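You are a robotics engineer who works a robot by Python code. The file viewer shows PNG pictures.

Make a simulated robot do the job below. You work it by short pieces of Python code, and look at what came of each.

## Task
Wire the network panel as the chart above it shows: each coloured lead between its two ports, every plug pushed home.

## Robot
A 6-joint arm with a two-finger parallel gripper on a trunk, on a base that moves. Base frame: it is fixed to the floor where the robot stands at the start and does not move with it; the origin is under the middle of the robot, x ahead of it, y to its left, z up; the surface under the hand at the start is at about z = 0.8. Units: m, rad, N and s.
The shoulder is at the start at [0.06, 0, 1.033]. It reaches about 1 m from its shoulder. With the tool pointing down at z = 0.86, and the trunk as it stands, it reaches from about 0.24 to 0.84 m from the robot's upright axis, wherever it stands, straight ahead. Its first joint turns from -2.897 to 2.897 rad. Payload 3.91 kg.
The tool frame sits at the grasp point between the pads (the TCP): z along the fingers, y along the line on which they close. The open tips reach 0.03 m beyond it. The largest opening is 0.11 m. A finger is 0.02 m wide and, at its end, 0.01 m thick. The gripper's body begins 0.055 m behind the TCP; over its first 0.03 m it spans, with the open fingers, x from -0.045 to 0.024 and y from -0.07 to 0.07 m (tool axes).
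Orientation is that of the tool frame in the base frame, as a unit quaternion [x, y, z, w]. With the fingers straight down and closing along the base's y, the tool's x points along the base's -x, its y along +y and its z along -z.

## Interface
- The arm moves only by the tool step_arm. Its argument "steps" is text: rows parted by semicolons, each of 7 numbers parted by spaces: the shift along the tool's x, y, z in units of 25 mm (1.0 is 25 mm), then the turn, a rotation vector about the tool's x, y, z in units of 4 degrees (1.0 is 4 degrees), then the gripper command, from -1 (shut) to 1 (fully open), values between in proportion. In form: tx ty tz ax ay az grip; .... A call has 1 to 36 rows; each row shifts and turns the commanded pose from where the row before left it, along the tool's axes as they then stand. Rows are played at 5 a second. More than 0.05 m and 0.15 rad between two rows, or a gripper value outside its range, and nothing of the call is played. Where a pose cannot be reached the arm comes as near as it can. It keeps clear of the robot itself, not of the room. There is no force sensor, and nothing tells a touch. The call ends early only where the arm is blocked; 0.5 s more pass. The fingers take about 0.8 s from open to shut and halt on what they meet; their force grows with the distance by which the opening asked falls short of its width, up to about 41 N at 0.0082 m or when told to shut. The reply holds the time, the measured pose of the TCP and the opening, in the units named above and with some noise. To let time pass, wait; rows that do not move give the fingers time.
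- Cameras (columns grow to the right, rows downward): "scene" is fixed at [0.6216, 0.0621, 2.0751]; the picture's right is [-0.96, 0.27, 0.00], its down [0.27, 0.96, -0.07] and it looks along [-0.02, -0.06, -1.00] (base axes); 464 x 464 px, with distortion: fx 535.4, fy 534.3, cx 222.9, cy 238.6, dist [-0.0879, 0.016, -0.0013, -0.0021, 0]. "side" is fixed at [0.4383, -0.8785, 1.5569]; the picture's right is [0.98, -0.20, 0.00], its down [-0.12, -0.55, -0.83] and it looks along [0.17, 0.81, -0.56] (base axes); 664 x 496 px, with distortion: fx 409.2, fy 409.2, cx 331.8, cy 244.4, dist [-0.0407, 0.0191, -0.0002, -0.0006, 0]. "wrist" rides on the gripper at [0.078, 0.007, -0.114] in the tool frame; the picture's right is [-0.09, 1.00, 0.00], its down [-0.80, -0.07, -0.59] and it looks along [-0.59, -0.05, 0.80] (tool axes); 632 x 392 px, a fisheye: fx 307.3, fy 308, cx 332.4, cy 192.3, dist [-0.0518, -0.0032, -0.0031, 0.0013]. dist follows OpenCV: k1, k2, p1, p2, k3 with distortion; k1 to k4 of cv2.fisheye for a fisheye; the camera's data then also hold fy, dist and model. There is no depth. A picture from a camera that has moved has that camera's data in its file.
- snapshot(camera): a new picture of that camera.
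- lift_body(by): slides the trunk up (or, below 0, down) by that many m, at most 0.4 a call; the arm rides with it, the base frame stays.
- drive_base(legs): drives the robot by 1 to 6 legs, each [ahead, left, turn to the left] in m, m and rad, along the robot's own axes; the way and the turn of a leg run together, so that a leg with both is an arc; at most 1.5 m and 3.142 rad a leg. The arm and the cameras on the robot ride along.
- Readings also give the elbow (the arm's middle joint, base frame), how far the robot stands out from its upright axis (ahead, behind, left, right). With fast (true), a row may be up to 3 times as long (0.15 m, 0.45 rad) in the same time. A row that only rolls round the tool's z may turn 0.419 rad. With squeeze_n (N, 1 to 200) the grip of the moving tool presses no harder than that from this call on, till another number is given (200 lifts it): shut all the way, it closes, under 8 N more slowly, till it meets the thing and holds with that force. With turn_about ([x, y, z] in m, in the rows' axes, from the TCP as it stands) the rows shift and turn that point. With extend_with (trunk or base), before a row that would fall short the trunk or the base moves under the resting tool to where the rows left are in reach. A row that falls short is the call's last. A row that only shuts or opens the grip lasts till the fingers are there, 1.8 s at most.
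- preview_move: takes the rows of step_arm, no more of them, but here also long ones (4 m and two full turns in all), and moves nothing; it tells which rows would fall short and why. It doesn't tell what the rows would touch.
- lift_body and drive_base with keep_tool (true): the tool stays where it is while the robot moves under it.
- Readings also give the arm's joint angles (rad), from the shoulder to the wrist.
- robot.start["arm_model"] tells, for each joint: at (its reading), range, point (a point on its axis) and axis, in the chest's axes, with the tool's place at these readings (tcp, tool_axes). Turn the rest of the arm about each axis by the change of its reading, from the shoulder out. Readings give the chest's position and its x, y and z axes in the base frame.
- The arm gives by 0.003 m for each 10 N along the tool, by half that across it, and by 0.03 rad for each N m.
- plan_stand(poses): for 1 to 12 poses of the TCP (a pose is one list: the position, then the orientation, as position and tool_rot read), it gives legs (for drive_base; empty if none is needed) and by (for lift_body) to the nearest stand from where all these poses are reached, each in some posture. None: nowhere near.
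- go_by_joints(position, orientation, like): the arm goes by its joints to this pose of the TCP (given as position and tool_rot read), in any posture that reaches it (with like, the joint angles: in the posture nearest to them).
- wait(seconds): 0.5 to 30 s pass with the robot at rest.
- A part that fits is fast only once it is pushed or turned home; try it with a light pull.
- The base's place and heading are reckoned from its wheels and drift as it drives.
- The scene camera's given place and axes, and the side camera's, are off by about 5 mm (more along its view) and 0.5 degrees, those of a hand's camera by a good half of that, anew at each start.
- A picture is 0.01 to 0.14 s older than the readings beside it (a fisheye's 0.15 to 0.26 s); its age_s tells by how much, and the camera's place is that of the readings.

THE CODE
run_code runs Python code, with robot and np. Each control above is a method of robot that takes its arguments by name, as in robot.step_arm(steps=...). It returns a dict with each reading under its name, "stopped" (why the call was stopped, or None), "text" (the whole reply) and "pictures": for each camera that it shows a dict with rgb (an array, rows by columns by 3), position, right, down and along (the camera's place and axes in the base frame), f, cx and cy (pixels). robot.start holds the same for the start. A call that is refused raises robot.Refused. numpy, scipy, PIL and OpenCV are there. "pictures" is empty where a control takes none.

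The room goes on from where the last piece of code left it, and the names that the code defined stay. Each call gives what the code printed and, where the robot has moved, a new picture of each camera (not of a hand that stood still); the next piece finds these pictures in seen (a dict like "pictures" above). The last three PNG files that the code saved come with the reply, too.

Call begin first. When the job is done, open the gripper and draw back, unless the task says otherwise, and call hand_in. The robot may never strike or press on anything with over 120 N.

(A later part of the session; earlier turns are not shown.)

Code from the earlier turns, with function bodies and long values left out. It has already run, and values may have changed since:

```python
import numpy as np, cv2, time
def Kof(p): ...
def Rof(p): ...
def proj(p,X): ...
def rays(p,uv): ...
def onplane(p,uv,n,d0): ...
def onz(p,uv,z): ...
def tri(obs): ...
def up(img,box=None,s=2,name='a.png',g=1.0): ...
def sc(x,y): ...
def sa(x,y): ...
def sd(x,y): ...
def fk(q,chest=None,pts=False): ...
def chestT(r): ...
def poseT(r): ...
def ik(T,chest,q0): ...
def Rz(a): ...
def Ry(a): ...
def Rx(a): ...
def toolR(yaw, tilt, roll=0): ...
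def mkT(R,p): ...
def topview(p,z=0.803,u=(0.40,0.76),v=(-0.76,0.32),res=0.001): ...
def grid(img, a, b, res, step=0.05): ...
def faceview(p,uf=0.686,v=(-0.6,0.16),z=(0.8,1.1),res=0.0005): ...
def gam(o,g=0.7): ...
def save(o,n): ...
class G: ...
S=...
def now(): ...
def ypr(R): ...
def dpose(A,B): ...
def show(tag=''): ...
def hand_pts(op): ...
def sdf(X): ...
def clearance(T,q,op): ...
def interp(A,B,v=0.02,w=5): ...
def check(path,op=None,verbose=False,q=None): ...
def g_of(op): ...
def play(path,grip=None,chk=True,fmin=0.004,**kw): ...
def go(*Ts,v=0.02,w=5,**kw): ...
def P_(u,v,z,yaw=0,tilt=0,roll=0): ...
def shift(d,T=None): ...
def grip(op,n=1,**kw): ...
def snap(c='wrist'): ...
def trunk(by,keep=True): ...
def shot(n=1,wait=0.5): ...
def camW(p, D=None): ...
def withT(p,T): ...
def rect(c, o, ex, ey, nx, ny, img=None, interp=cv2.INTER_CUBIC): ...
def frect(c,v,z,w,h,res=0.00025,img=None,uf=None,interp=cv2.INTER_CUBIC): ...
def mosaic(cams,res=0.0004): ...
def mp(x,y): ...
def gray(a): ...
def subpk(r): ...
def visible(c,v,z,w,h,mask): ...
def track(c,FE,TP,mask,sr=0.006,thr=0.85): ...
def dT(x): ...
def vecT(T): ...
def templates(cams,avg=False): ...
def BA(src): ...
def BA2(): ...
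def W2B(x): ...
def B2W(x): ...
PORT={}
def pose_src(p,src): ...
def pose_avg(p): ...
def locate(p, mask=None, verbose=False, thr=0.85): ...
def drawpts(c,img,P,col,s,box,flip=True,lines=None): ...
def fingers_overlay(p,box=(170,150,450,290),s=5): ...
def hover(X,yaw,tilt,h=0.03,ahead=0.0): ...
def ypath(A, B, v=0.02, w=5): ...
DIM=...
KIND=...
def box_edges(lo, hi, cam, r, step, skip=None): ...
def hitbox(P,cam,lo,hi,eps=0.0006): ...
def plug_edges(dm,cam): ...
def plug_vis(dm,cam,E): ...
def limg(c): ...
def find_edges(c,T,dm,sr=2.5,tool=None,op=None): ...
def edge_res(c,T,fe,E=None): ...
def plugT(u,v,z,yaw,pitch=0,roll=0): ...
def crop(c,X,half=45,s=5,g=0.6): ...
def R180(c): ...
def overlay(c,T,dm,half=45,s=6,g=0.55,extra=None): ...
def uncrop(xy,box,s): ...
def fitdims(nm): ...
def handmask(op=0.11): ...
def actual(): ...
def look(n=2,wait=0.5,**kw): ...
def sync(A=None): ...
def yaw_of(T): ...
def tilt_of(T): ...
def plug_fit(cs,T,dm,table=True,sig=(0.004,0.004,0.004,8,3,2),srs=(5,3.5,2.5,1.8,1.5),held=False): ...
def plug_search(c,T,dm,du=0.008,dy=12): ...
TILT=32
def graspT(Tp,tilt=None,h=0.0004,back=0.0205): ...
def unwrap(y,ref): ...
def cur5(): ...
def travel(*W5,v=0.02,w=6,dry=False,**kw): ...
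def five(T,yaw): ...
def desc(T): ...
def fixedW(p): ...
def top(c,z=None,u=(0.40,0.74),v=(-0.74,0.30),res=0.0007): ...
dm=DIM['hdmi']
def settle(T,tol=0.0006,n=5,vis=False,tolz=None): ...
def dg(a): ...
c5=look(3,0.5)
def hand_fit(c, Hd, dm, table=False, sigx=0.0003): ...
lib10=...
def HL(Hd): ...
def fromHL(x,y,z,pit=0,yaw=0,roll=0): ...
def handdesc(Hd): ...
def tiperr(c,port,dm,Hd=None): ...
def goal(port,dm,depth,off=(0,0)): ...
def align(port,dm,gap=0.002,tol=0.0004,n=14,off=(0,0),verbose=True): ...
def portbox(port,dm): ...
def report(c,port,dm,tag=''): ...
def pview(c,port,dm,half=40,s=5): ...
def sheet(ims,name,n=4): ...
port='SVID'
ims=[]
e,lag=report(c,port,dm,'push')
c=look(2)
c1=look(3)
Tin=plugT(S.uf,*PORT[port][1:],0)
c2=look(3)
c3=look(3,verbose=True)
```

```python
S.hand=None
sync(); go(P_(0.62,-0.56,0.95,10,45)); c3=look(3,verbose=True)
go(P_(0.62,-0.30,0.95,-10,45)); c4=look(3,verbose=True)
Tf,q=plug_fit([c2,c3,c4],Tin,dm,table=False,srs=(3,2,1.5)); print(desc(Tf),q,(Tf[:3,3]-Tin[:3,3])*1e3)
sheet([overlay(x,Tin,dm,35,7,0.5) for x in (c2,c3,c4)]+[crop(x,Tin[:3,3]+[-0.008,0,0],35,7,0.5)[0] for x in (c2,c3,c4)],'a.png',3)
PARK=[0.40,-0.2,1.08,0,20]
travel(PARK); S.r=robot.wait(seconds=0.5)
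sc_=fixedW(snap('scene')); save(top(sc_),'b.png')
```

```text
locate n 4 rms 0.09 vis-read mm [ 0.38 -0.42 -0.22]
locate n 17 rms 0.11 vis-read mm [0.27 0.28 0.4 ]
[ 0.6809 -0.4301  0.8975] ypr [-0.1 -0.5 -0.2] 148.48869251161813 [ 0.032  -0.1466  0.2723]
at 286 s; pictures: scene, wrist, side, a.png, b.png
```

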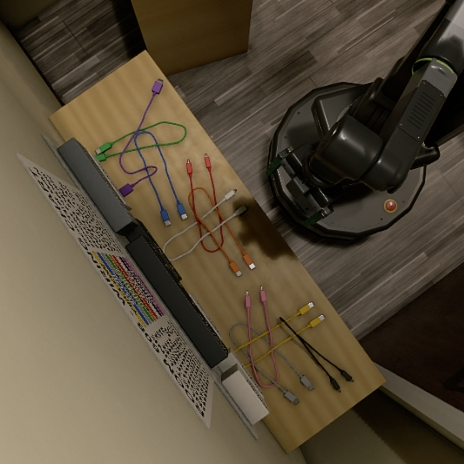

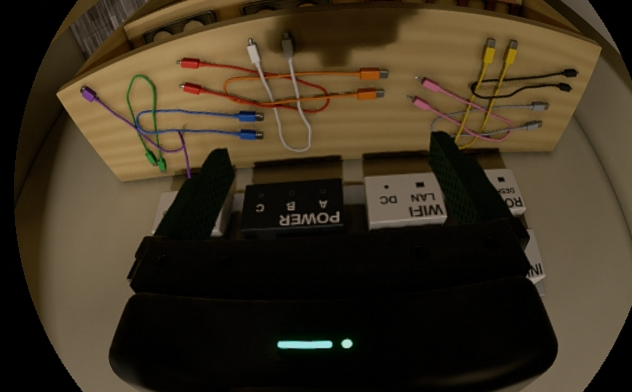

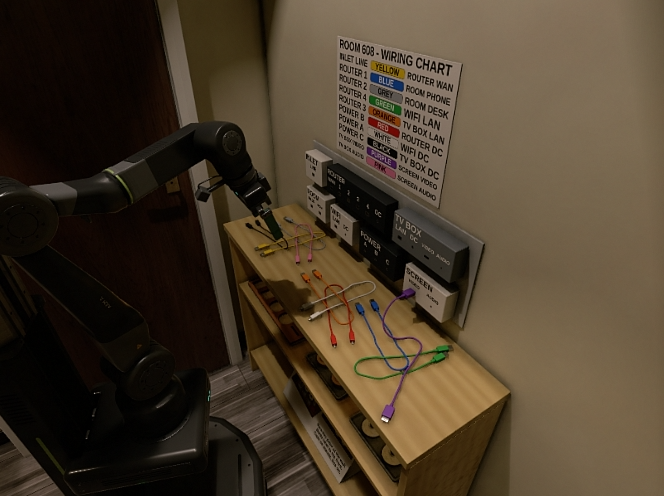

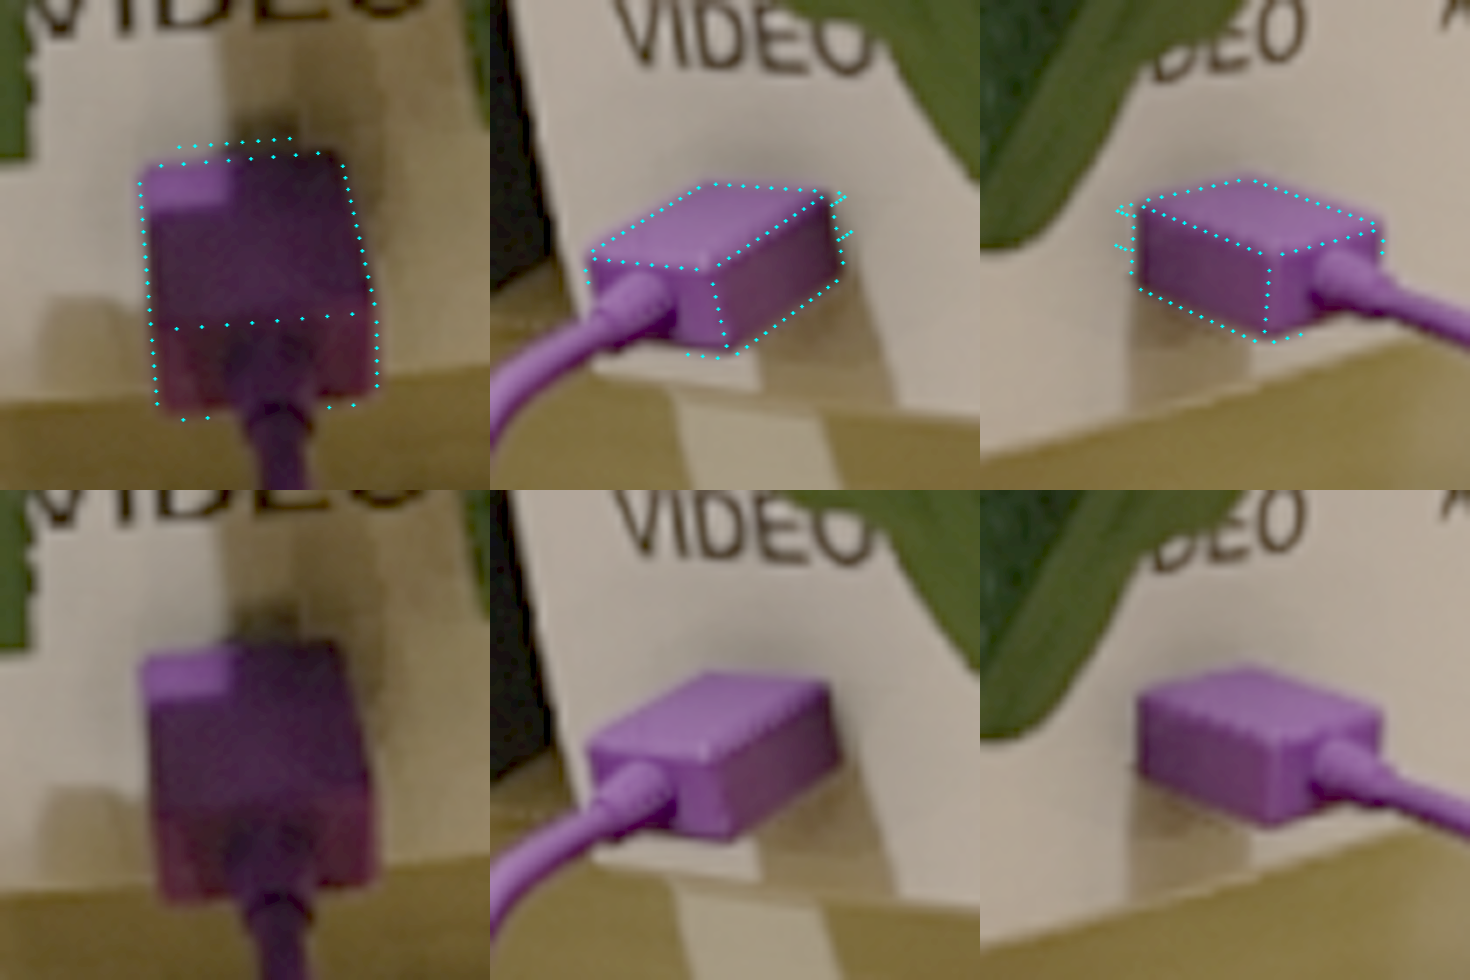

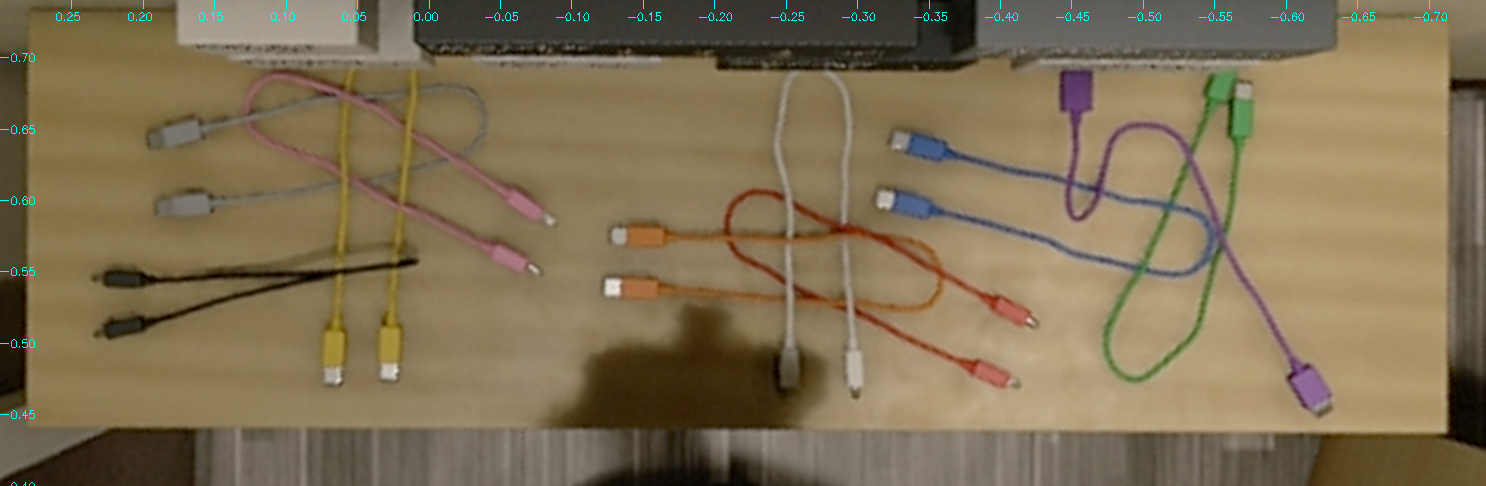

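```python
lib11=r'''
DONE=globals().get('DONE',{})
def body2T(u,v,yaw,dm):
    f=Rz(np.radians(yaw))@[1,0,0]; return plugT(u+f[0]*0.013,v+f[1]*0.013,S.zt+dm['H']/2,yaw)
def approach(col,u,v,yaw,op=None,tilt=None,via=(),h=0.03,du=0.008,dy=12,hi=0.04):
    dm=DIM[KIND[col]]; S.dm=dm; S.col=col; S.hand=None; S.tilt=TILT if tilt is None else tilt; S.gyaw=yaw
    Tp=body2T(u,v,yaw,dm); Hv=shift([0,0,h],graspT(Tp,S.tilt)); S.op=dm['W']+0.014 if op is None else op
    sync(); W=list(via)+[five(shift([0,0,hi],Hv),yaw),five(Hv,yaw)]
    travel(*W,grip=g_of(S.op)); settle(Hv,0.002,2)
    c=look(2); T1=plug_search(c,Tp,dm,du,dy); T2,q=plug_fit([c],T1,dm,sig=(.004,.004,.004,8,2,2),srs=(3,2.5,1.8,1.5))
    print('found',desc(T2),'q %.0f'%q); S.cs=[c]; S.Tp=T2; S.ims=[overlay(c,T2,dm,45,5)]
    return c
def descend(back=0.0205,h=0.0004):
    dm=S.dm; Gt=graspT(S.Tp,S.tilt,h,back); settle(shift([0,0,0.014],Gt),0.001,2)
    c=look(2); S.cs.append(c); T,q=plug_fit(S.cs,S.Tp,dm,sig=(.004,.004,.004,8,3,3),srs=(3,2,1.5)); print('low',desc(T),'q %.0f'%q); S.ims.append(overlay(c,T,dm,45,5))
    if np.linalg.norm(T[:3,3]-S.Tp[:3,3])>0.004: raise RuntimeError('estimate jumped')
    S.Tp=T; Gt=graspT(T,S.tilt,h,back); sync(); go(shift([0,0,0.002],Gt),v=0.005,fmin=-0.003); e=settle(Gt,0.0006,4); print('at grasp, err mm',dg(e))
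    c=look(3); T,q=plug_fit([c],S.Tp,dm,sig=(.004,.004,.004,8,1,2),srs=(3,2,1.5)); print('pre',desc(T),'q %.0f'%q); S.ims.append(overlay(c,T,dm,45,5)); S.Tp=T; S.cpre=c
def hand_fit(c,Hd,dm,table=False,sigp=1.5):
    Hl=HL(Hd); Hd=fromHL(Hl[0,3],0.0001,Hl[2,3],ypr(Hl[:3,:3])[1])
    T,q=plug_fit([c],c['tool']@Hd,dm,table=table,sig=(0.004 if table else 0.0002,.00008,.002,0.05,sigp,0.05),srs=(3,2,1.5),held=True)
    return np.linalg.inv(c['tool'])@T,q
def close(lift=0.02):
    dm=S.dm; S.hand=np.linalg.inv(S.cpre['tool'])@S.Tp; print('open ',handdesc(S.hand))
    grip(0.0); c=look(3,0.8); H1,q=hand_fit(c,S.hand,dm,True,0.7); print('shut ',handdesc(H1),'q %.0f'%q,'opening',S.r['opening']); S.ims.append(overlay(c,c['tool']@H1,dm,45,5))
    sync(); go(shift([0,0,lift]),v=0.006,fmin=-0.003)
    c=look(3); H2,q=hand_fit(c,H1,dm,False,0.7); print('lift ',handdesc(H2),'q %.0f'%q,'opening',S.r['opening']); S.ims.append(overlay(c,c['tool']@H2,dm,45,5))
    S.hand=H2; S.H1=H1; S.H2=H2; S.clift=c; sync()
def recheck():
    c=look(3); H,q=hand_fit(c,S.hand,S.dm,False,0.7); print('held ',handdesc(H),'q %.0f'%q,'opening',S.r['opening']); S.ims=[overlay(S.clift,S.clift['tool']@S.hand,S.dm,40,5,0.5),overlay(c,c['tool']@S.hand,S.dm,40,5,0.5)]; return c,H
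def align(port,dm,gap=0.002,tol=0.0004,n=14,off=(0,0),roll=0):
    Gl=goal(port,dm,-gap,off,roll)
    for i in range(n):
        c=look(1); e,a=tiperr(c,port,dm); e=e-[-gap,*off]; a=a-[0,0,roll]
        if c['n']<3: raise RuntimeError('panel not seen')
        if np.hypot(e[1],e[2])<tol*(1+0.07*i) and abs(e[0])<0.0012 and np.abs(a).max()<0.6: break
        sync(c['tool']); go(Gl,v=0.008,w=3,fmin=0.0)
    print('aligned after',i,'err mm',dg(e*1e3),'ypr',dg(a),'n',c['n'],'rms %.2f'%c['rms'])
    sync(c['tool']); return c
def goal(port,dm,depth,off=(0,0),roll=0):
    return plugT(S.uf-dm['l']+depth,PORT[port][1]+off[0],PORT[port][2]+off[1],0,0,roll)@np.linalg.inv(S.hand)
def insert(port,off=(0,0),roll=0,maxlag=0.0065):
    dm=S.dm; S.port=port; sync(); go(goal(port,dm,-0.008,off,roll),v=0.01,w=4)
    c=align(port,dm,off=off,roll=roll); S.ims.append(pview(c,port,dm)); e,lag=report(c,port,dm)
    go(shift([-e[0]+0.0015,0,0]),v=0.002,chk=False); c=look(1); e,lag=report(c,port,dm); S.ims.append(pview(c,port,dm))
    return push(c,maxlag)
def push(c=None,maxlag=0.0065):
    dm=S.dm; port=S.port; c=look(1) if c is None else c; e,lag=tiperr(c,port,dm)[0],dpose(c['tool'],S.cmd)[0]
    for k in range(14):
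        if lag[0]>(0.0045 if e[0]<0.0018 else maxlag-0.001): break
        st=float(np.clip(maxlag-lag[0]+0.0003,0.0013,0.0025 if e[0]>0.002 else 0.002))
        go(shift([st,-0.4*lag[1]*(e[0]>0.003),-0.3*lag[2]*(e[0]>0.003)]),v=0.0013,chk=False); c=look(1); e,lag=report(c,port,dm)
    c=look(2); S.ims.append(pview(c,port,dm)); S.c=c
    ok=e[0]>dm['l']-0.0012; print('SEATED' if ok else 'NOT SEATED','depth %.2f of %.1f'%(e[0]*1e3,dm['l']*1e3)); return ok
def release(op=None,back=0.03):
    dm=S.dm; port=S.port; c=S.c; lag=dpose(c['tool'],S.cmd)[0]; e0=tiperr(c,port,dm)[0]
    go(shift(-lag+[-0.0013,0,0]),v=0.002,chk=False); c=look(1); e,lag=report(c,port,dm,'pull')
    if e[0]<e0[0]-0.0008: print('IT CAME BACK'); return False
    go(shift(-lag+[0.0045,0,0]),v=0.002,chk=False); c=look(1); e,lag=report(c,port,dm,'push')
    go(shift(-lag+[0.0007,0,0]),v=0.002,chk=False)
    grip(dm['W']+0.011 if op is None else op); S.hand=None; sync()
    go(shift(S.cmd[:3,2]*-back+[-0.003,0,0.003]),v=0.008,chk=False); c=look(3)
    Tin=plugT(S.uf,*PORT[port][1:],0,0,getattr(S,'roll',0)); S.ims.append(overlay(c,Tin,dm,40,5,0.5)); DONE[port]=S.col; sync(); return True
def park(W=None,name='t.png'):
    travel(W or PARK); S.r=robot.wait(seconds=0.5); return mapnow(name)
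def mapnow(name='t.png'):
    ps=[snap('scene') for i in range(3)]; p=dict(ps[0]); p['rgb']=np.mean([q['rgb'] for q in ps],0).astype(np.uint8)
    c=fixedW(p); c['position']=c['position']+[-0.004,0.002,0]; im=top(c); save(im,name); return c
def sideview(name='s.png',box=(220,150,520,450),s=4):
    up(np.mean([snap('side')['rgb'] for i in range(2)],0).astype(np.uint8),box,s,name,0.6)
'''
open('lib11.py','w').write(lib11); exec(lib11); DONE['SVID']='purple'
approach('purple',0.465,-0.613,-148,via=[[0.48,-0.5,0.98,-80,25]])
descend(); close(); sheet(S.ims,'a.png',3)
```

```text
found [ 0.456  -0.6221  0.8073] ypr [-149.4    1.3   -1.2] q 51
low [ 0.4562 -0.622   0.8077] ypr [-149.2    2.3   -0.8] q 101
at grasp, err mm [-0.87  0.12  0.74]
pre [ 0.4562 -0.6217  0.8078] ypr [-149.3    2.6   -0.5] q 47
open  [ 0.0276  0.0006 -0.0249] ypr [-0.   3.  -0.6]
shut  [ 0.028   0.0002 -0.0248] ypr [-0.   3.5 -0. ] q 32 opening 0.019
lift  [ 0.0279  0.0002 -0.0248] ypr [-0.   3.3 -0. ] q 38 opening 0.019
at 303 s; pictures: scene, wrist, side, a.png
```

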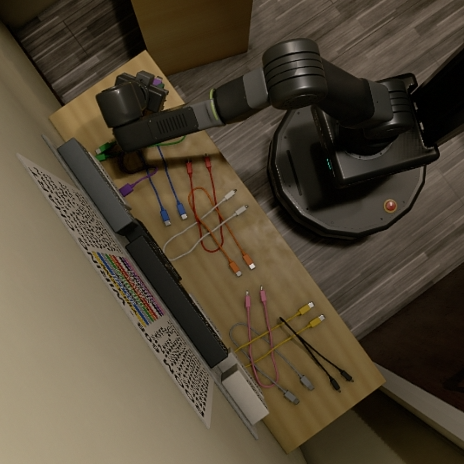

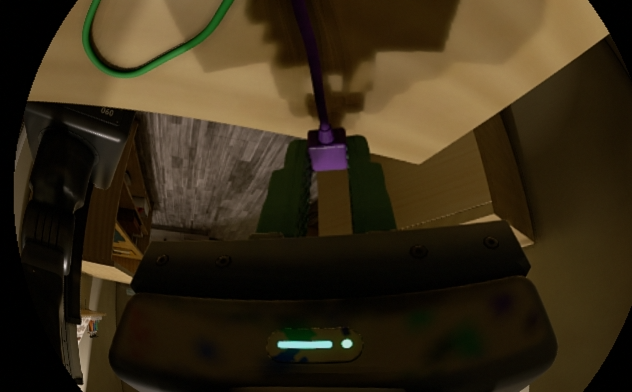

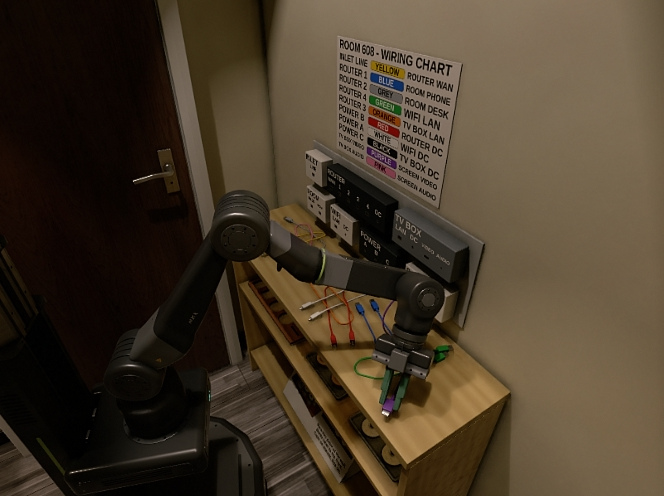

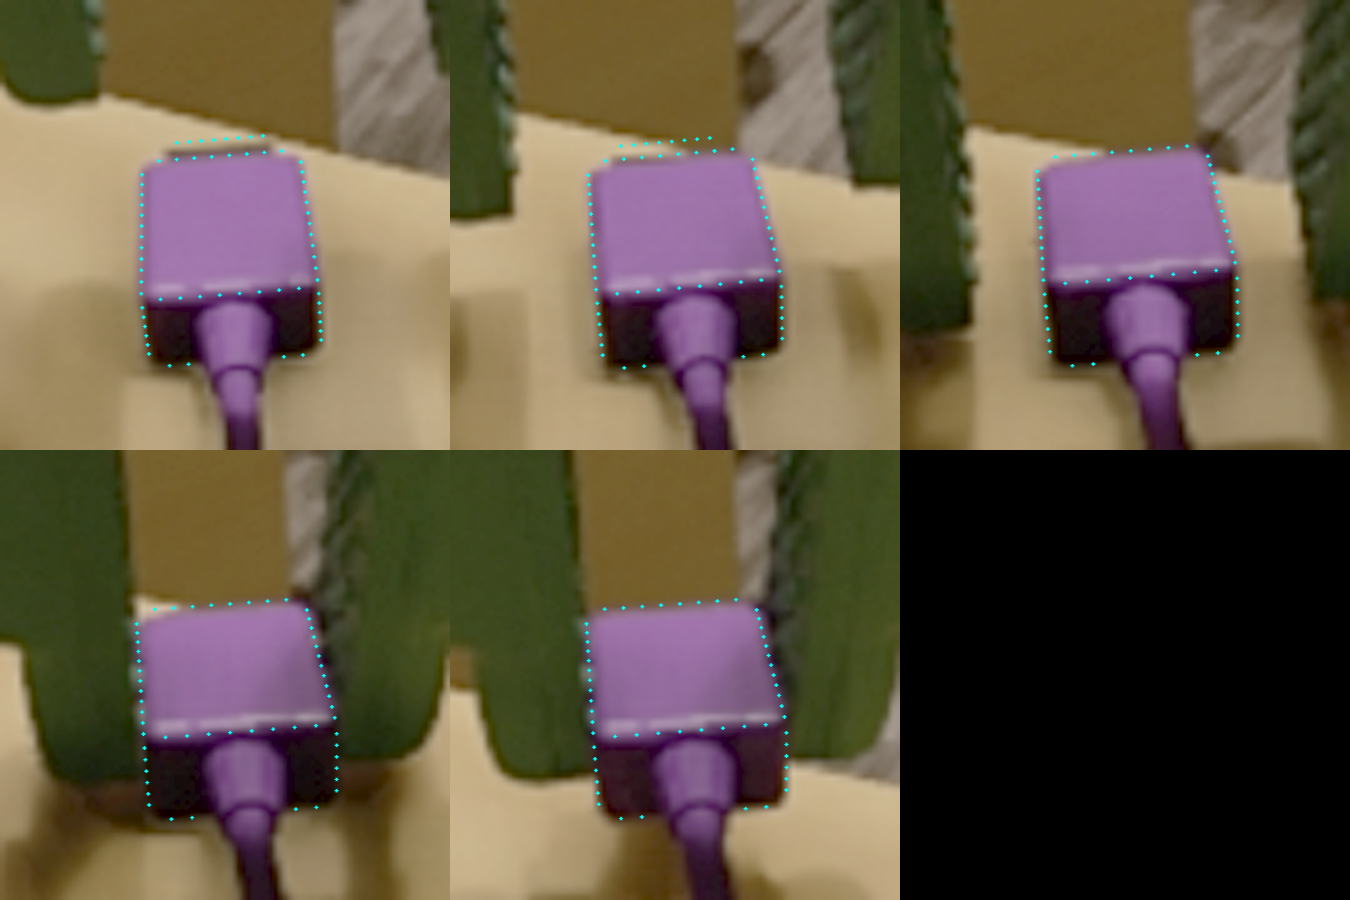

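```python
src=open('lib7.py').read().replace("w=np.clip((b-0.03)/0.15,0,1)*ok*np.where(E[:,6]>0,1,0.6)","w=np.clip((b-0.03)/0.15,0,1)*ok*np.where(E[:,6]>0,1,CREASE)")
open('lib7.py','w').write(src); CREASE=0.6; exec(src[src.index('def box_edges'):])
def silfit(c,x,z,pit,dm):
    # outline only: report the offsets (px) of the front-top edge, the crease and the rear-bottom edge
    T=c['tool']@fromHL(x,0.0001,z,pit); fe=find_edges(c,T,dm,2.0,c['tool'],c['r']['opening']+0.002); E=fe['E']
    m=proj(c,E[:,:3]@T[:3,:3].T+T[:3,3]); d=(fe['tgt']-m)[:,1]; out=[]
    for sel in ((E[:,4]>0.9)&(E[:,0]>-0.002)&(E[:,0]<0.001),(E[:,4]>0.9)&(E[:,0]<-0.02)&(E[:,2]>0),(E[:,4]>0.9)&(E[:,0]<-0.02)&(E[:,2]<0)):
        sel=sel&(fe['w']>0.1); out.append(np.median(d[sel]) if sel.any() else np.nan)
    return np.round(out,2)
print('grasp 1',silfit(c5,0.0296,-0.0255,0,dm))
for x,z in ((0.028,-0.0255),(0.0285,-0.0258),(0.029,-0.026)): print('grasp 2',x,z,silfit(S.clift,x,z,0,dm))
print('table height in hand frame', S.zt+dm['H']/2-S.cpre['tool'][2,3], tilt_of(S.cpre['tool']))
sheet([crop(x,(x['tool']@fromHL(0.02,0,-0.025))[:3,3],30,10,0.5)[0] for x in (c5,S.clift)],'a.png')
```

```text
grasp 1 [ 0.65 -0.32  0.09]
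grasp 2 0.028 -0.0255 [ 0.69 -1.43 -0.99]
grasp 2 0.0285 -0.0258 [ 0.79 -1.42 -1.03]
grasp 2 0.029 -0.026 [ 0.72 -1.58 -1.24]
table height in hand frame -0.026282822582099796 31.68764203012069
at 303 s; pictures: a.png
```

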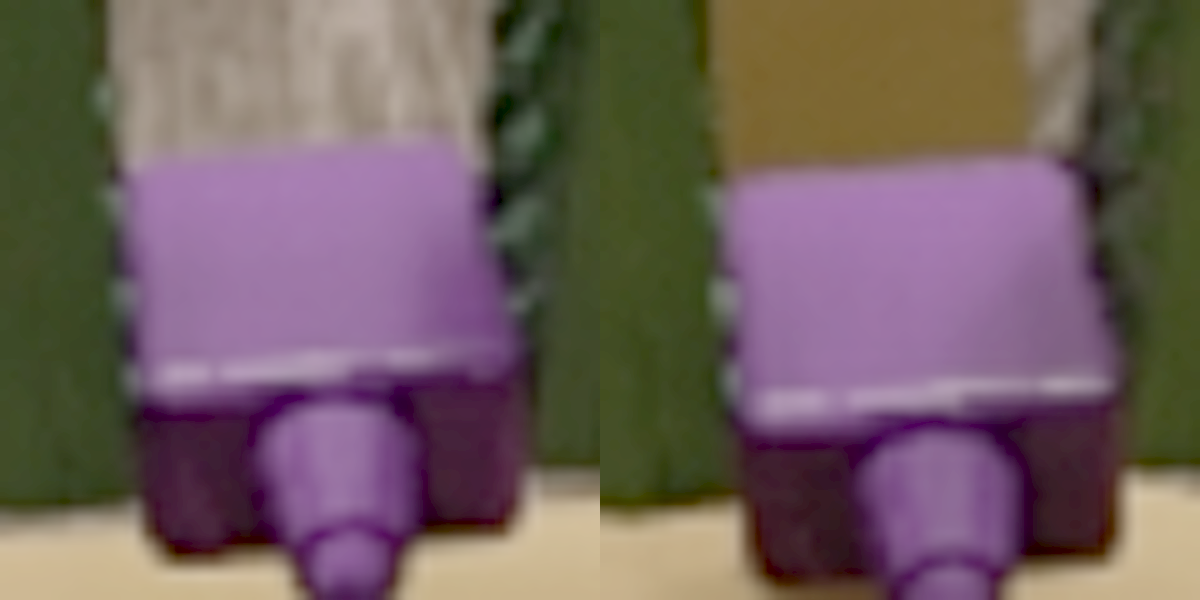

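```python
S.hand=fromHL(0.0281,0.0001,-0.0254,1.7)
W=[[0.49,-0.61,0.90,-130,TILT],[0.52,-0.59,0.97,-85,TILT],[0.56,-0.52,1.02,-35,TILT],[0.60,-0.455,1.045,0,TILT]]
travel(*W,v=0.012,w=5); c,H=recheck()
print(silfit(S.clift,0.0281,-0.0254,1.7,dm),silfit(c,0.0281,-0.0254,1.7,dm))
ok=insert('TVID')
if ok: release()
sheet(S.ims,'a.png',3); sideview()
```

```text
held  [ 0.0281  0.0002 -0.026 ] ypr [-0.   0.7  0. ] q 31 opening 0.0191
[ 0.6  -0.4  -0.18] [-1.28 -0.33 -0.26]
aligned after 1 err mm [-0.51 -0.32  0.09] ypr [-0.29  0.05 -0.03] n 9 rms 0.08
 tip depth,dv,dz mm [-2.51 -0.32  0.09] ypr [-0.3  0.1 -0. ] cmd-act [0. 0. 0.] open 0.0191 n 9
 tip depth,dv,dz mm [-0.79 -0.8   1.5 ] ypr [-0.2 -0.3  0.1] cmd-act [ 2.14  0.63 -1.62] open 0.0191 n 8
 tip depth,dv,dz mm [ 1.03 -0.21  1.53] ypr [-0.1 -0.3  0.1] cmd-act [ 2.31  0.07 -1.66] open 0.0191 n 8
 tip depth,dv,dz mm [2.21 0.12 1.58] ypr [-0.1 -0.6  0.2] cmd-act [ 3.   -0.22 -1.89] open 0.0191 n 7
 tip depth,dv,dz mm [3.3  0.   1.55] ypr [ 0.1 -0.7  0.3] cmd-act [ 4.37  0.03 -1.92] open 0.0185 n 7
 tip depth,dv,dz mm [7.24 0.   1.46] ypr [ 0.1 -0.8  0.2] cmd-act [ 2.81  0.01 -1.3 ] open 0.0185 n 8
 tip depth,dv,dz mm [7.29 0.03 1.48] ypr [ 0.  -0.9  0.2] cmd-act [ 5.19 -0.09 -1.04] open 0.0185 n 8
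 tip depth,dv,dz mm [ 7.25 -0.08  1.47] ypr [ 0.  -1.2  0.2] cmd-act [ 6.71  0.1  -0.88] open 0.0185 n 8
NOT SEATED depth 7.25 of 8.7
at 321 s; pictures: scene, wrist, side, a.png, s.png
```

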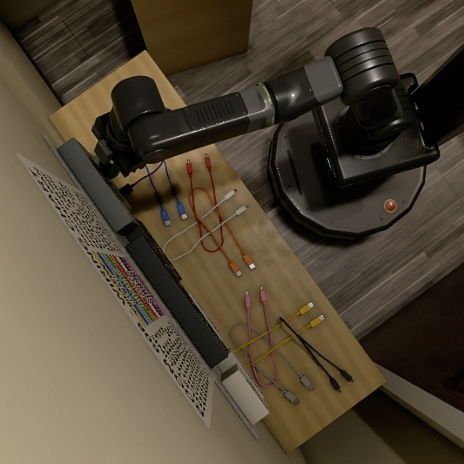

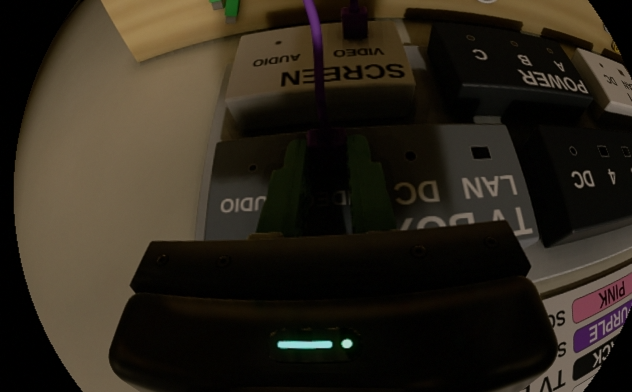

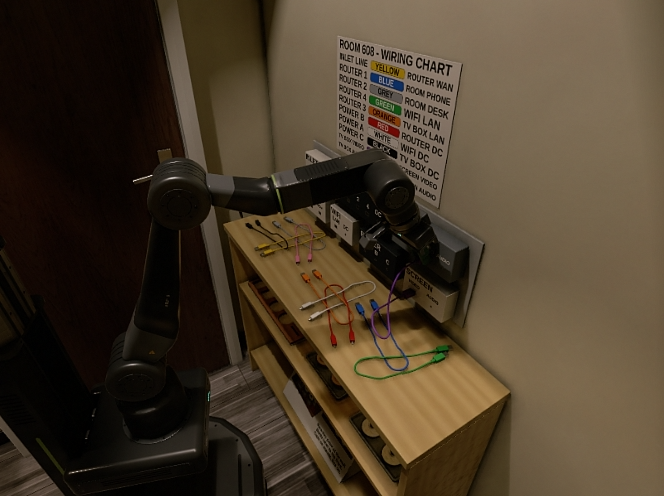

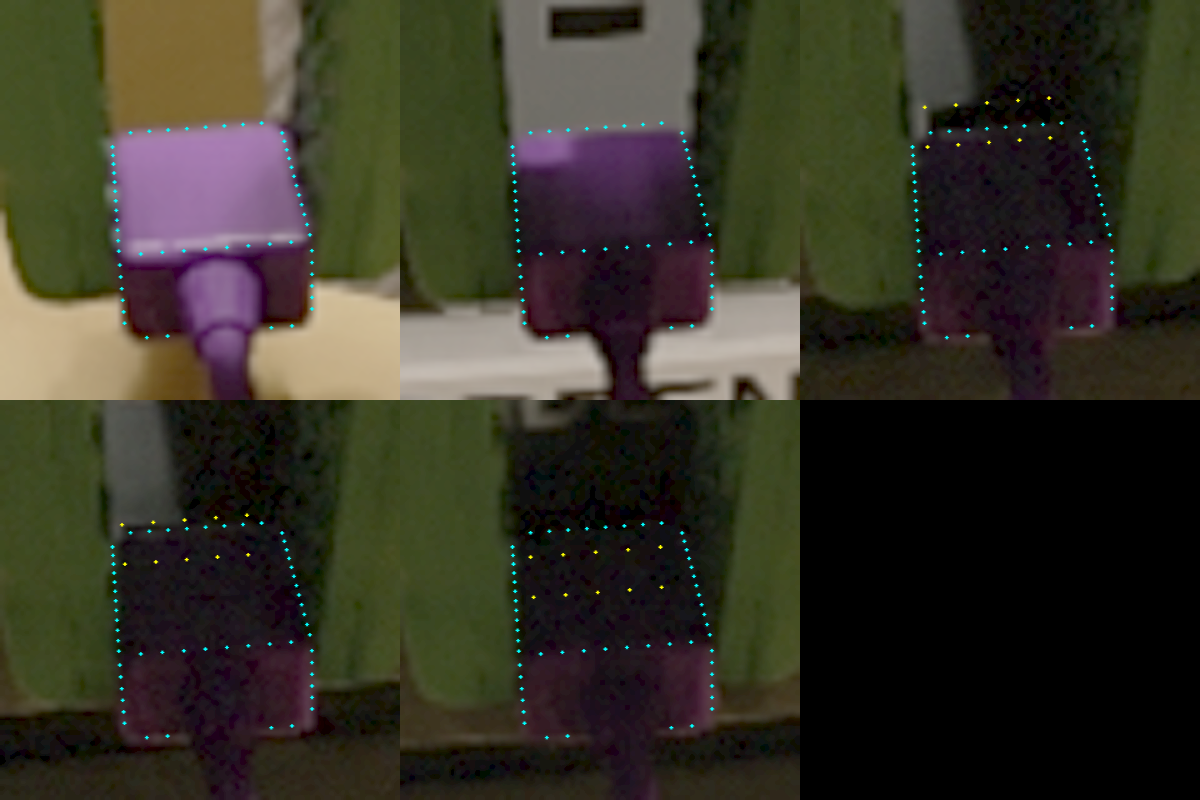

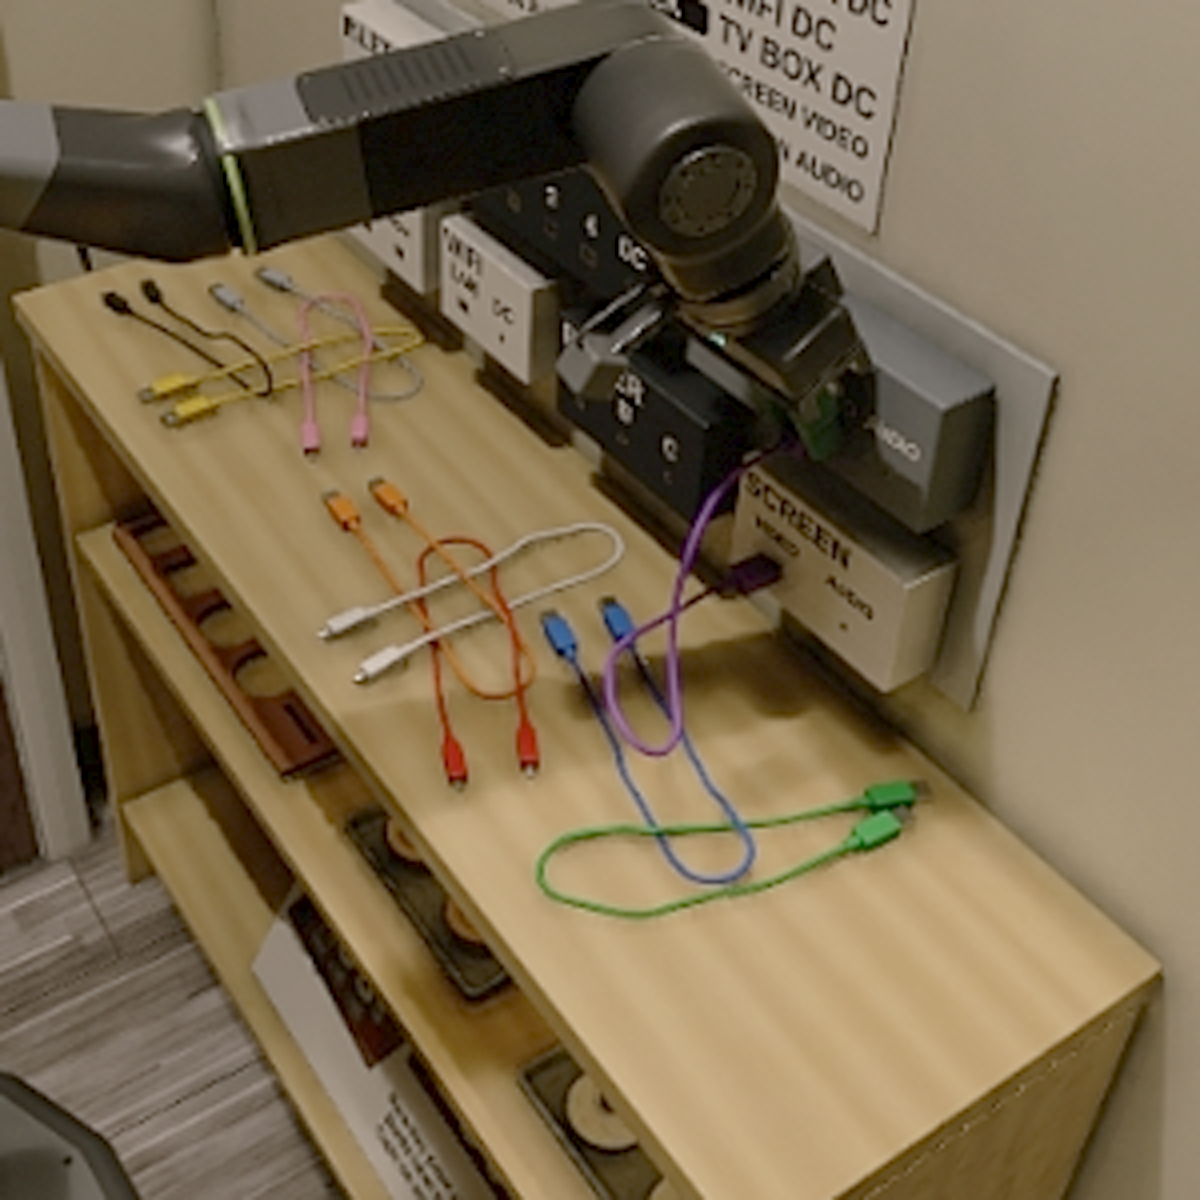

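```python
lib12=r'''
def verify(port,dvs=(0.12,-0.12),col=None,roll=0,u=0.60,tilt=45,dz=0.06):
    dm=DIM[KIND[col or DONE[port]]]; Tin=plugT(S.uf,*PORT[port][1:],0,0,roll); cs=[]; sync()
    for dv in dvs:
        go(P_(u,PORT[port][1]+dv,PORT[port][2]+dz,-np.sign(dv)*10,tilt),grip=1.0); cs.append(look(3))
    Tf,q=plug_fit(cs,Tin,dm,table=False,sig=(.004,.0004,.0004,1,1,3),srs=(4,3,2,1.5)); print(port,'offset from flush mm',dg((Tf[:3,3]-Tin[:3,3])*1e3),dg(ypr(Tf[:3,:3])),'q %.0f'%q,[c['n'] for c in cs])
    return [overlay(x,Tin,dm,33,6,0.5) for x in cs]+[crop(x,Tin[:3,3]+[-0.008,0,0],33,6,0.5)[0] for x in cs]
'''
open('lib12.py','w').write(lib12); exec(lib12)
print(release())
sheet(verify('TVID'),'a.png'); park()
```

```text
pull tip depth,dv,dz mm [ 7.23 -0.03  1.51] ypr [-0.2 -0.1  0. ] cmd-act [-0.75 -0.27  0.65] open 0.0185 n 7
push tip depth,dv,dz mm [ 7.32 -0.04  1.52] ypr [-0.  -0.7  0.2] cmd-act [ 4.11  0.18 -0.4 ] open 0.0185 n 8
True
TVID offset from flush mm [ 0.11 -0.21  0.75] [-0.27  1.83  0.47] q 72 [28, 12]
at 340 s; pictures: scene, wrist, side, a.png, t.png
```

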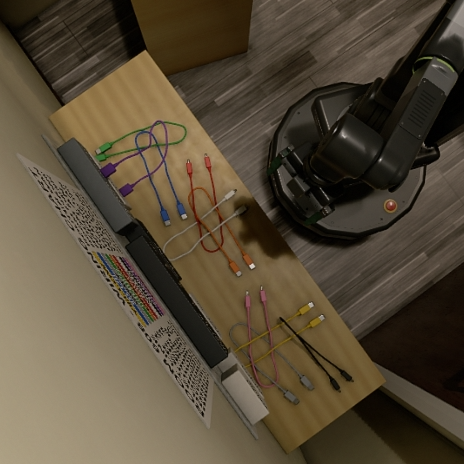

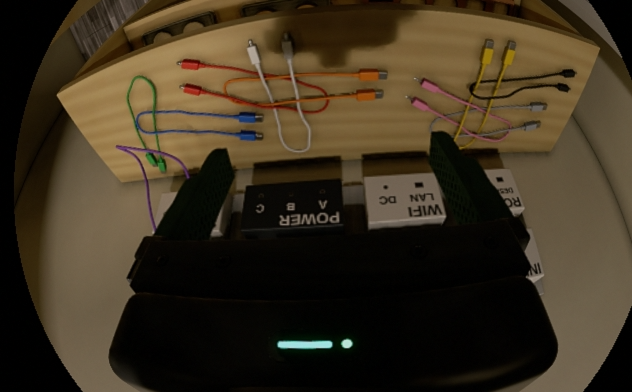

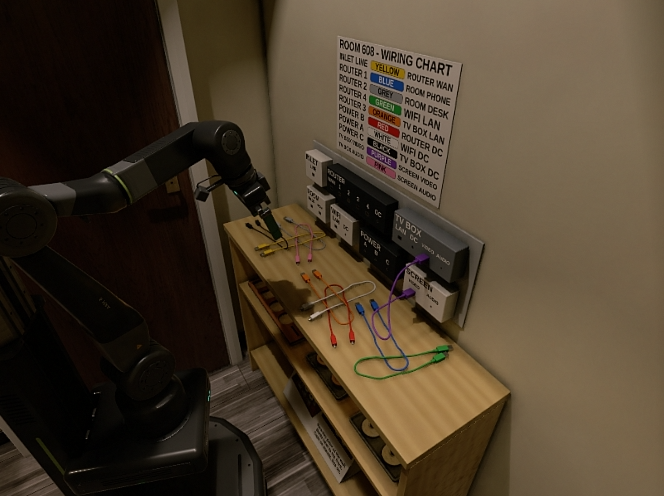

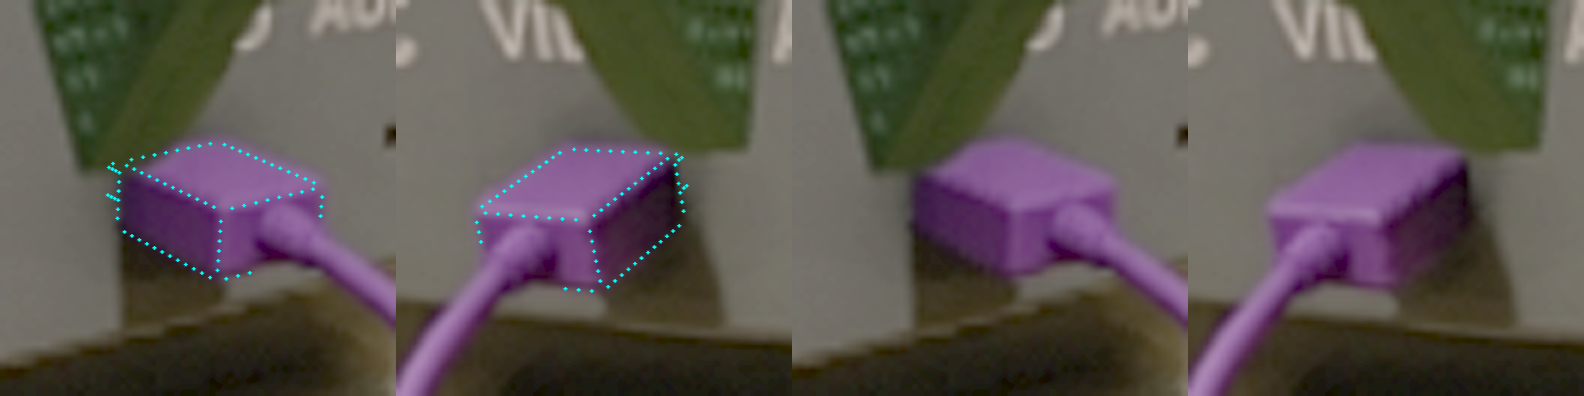

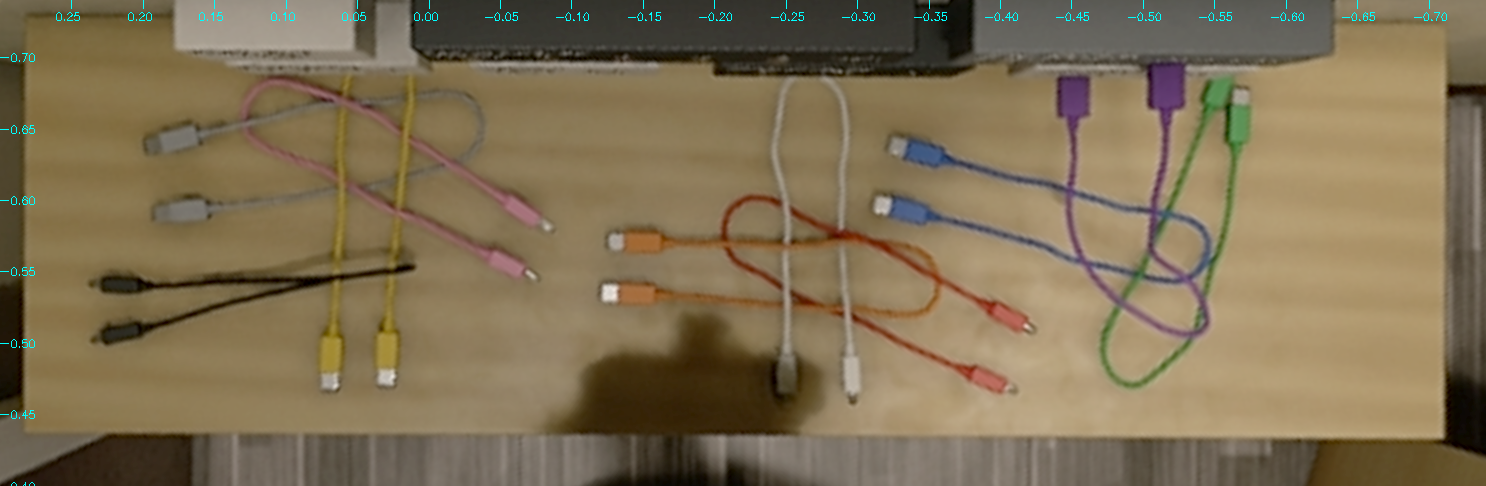

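```python
trunk(0.12); sync()
approach('black',0.541,0.214,90,op=0.021,via=[[0.48,0.05,0.98,60,25]])
sheet(S.ims,'a.png'); up(R180(S.cs[0]),(150,130,480,392),3,'b.png',0.55)
```

```text
trunk t=343 p [ 0.4013 -0.1982  1.082 ] err mm [1.3 1.8 2. ] deg [0.11 0.21 0.1 ] open 0.1098 q [-0.75 -0.06  0.    1.82 -0.15  1.07  0.45] chest z 0.9548 
found [0.539  0.2255 0.8066] ypr [88.6 -1.6  0.2] q 45
at 350 s; pictures: scene, wrist, side, a.png, b.png
```

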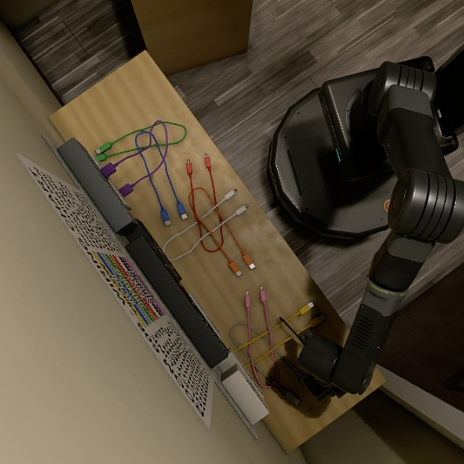

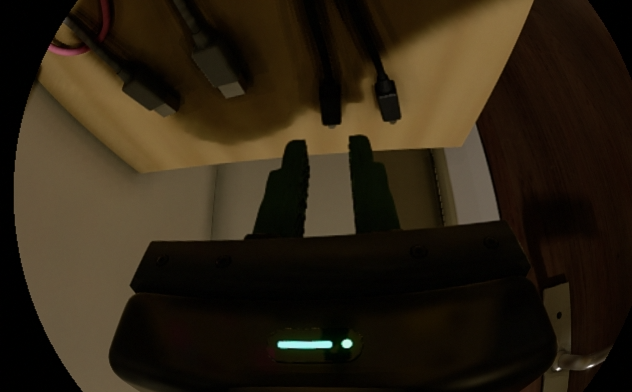

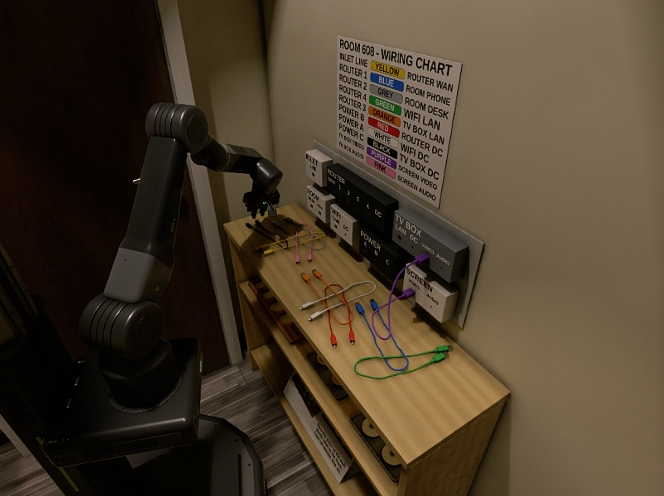

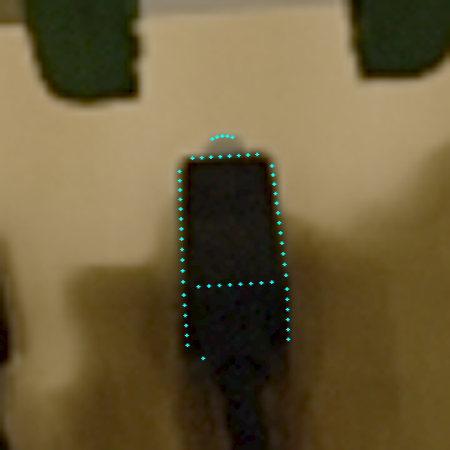

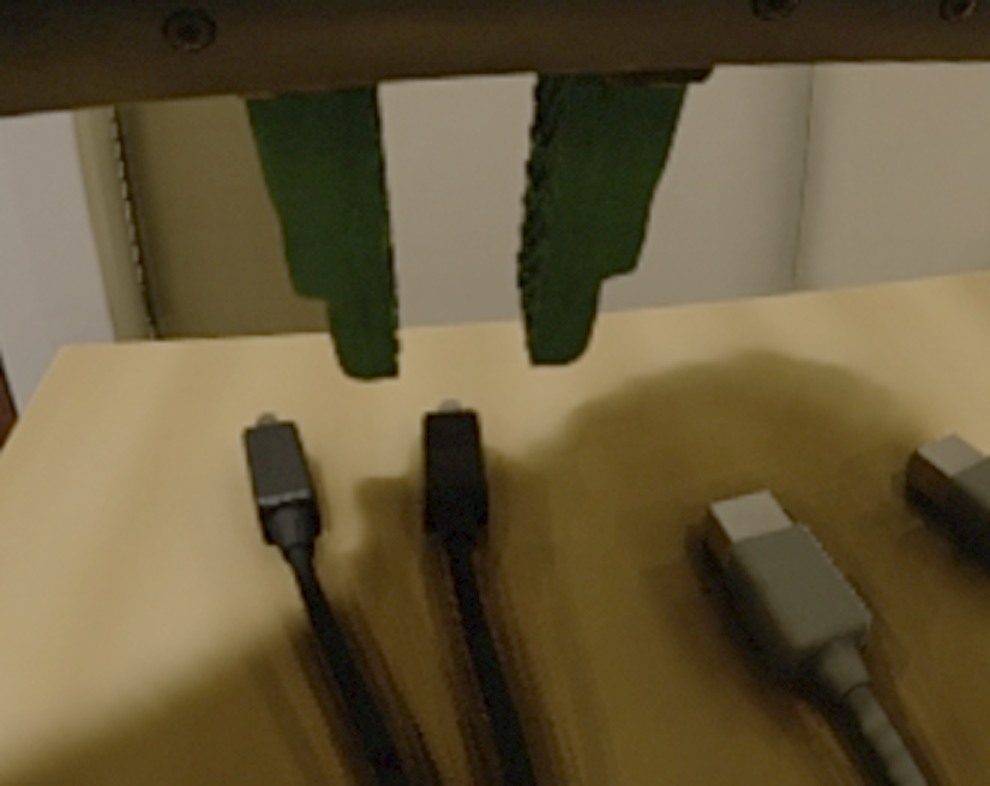

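```python
src=open('lib8.py').read().replace("tb=[((K8@T[2,:3]).min()+T[2,3]-S.zt)/0.0001] if table else []","tb=[((K8@T[2,:3]).min()+T[2,3]-S.zt)/0.0001,max(0,T[2,0])/0.002] if table else []")
open('lib8.py','w').write(src); exec(src)
descend(); close(); sheet(S.ims,'a.png',5)
def sv(box=(200,60,400,330),s=3): return up(snap('side')['rgb'],box,s,None,0.55)
ims=[]
W=[[0.53,0.15,0.93,70,TILT],[0.53,0.06,1.00,40,TILT]]
travel(*W,v=0.01,w=4); ims.append(sv())
travel([0.53,0.0,1.08,20,TILT],v=0.01,w=4); ims.append(sv())
travel([0.53,-0.03,1.15,10,TILT],v=0.01,w=4); ims.append(sv())
sheet(ims,'b.png')
```

```text
low [0.5385 0.2257 0.8067] ypr [88.3 -0.8  1.7] q 57
at grasp, err mm [-0.33  0.63  0.58]
pre [0.5384 0.2255 0.8068] ypr [88.1 -1.4 -1.7] q 44
open  [ 0.0269 -0.     -0.0264] ypr [ 0.  -1.3 -1.7]
shut  [ 0.0278  0.0002 -0.0265] ypr [ 0.  -1.2 -0. ] q 16 opening 0.0107
lift  [ 0.0278  0.0001 -0.0265] ypr [ 0.  -0.9 -0. ] q 27 opening 0.0107
at 368 s; pictures: scene, wrist, side, b.png
```

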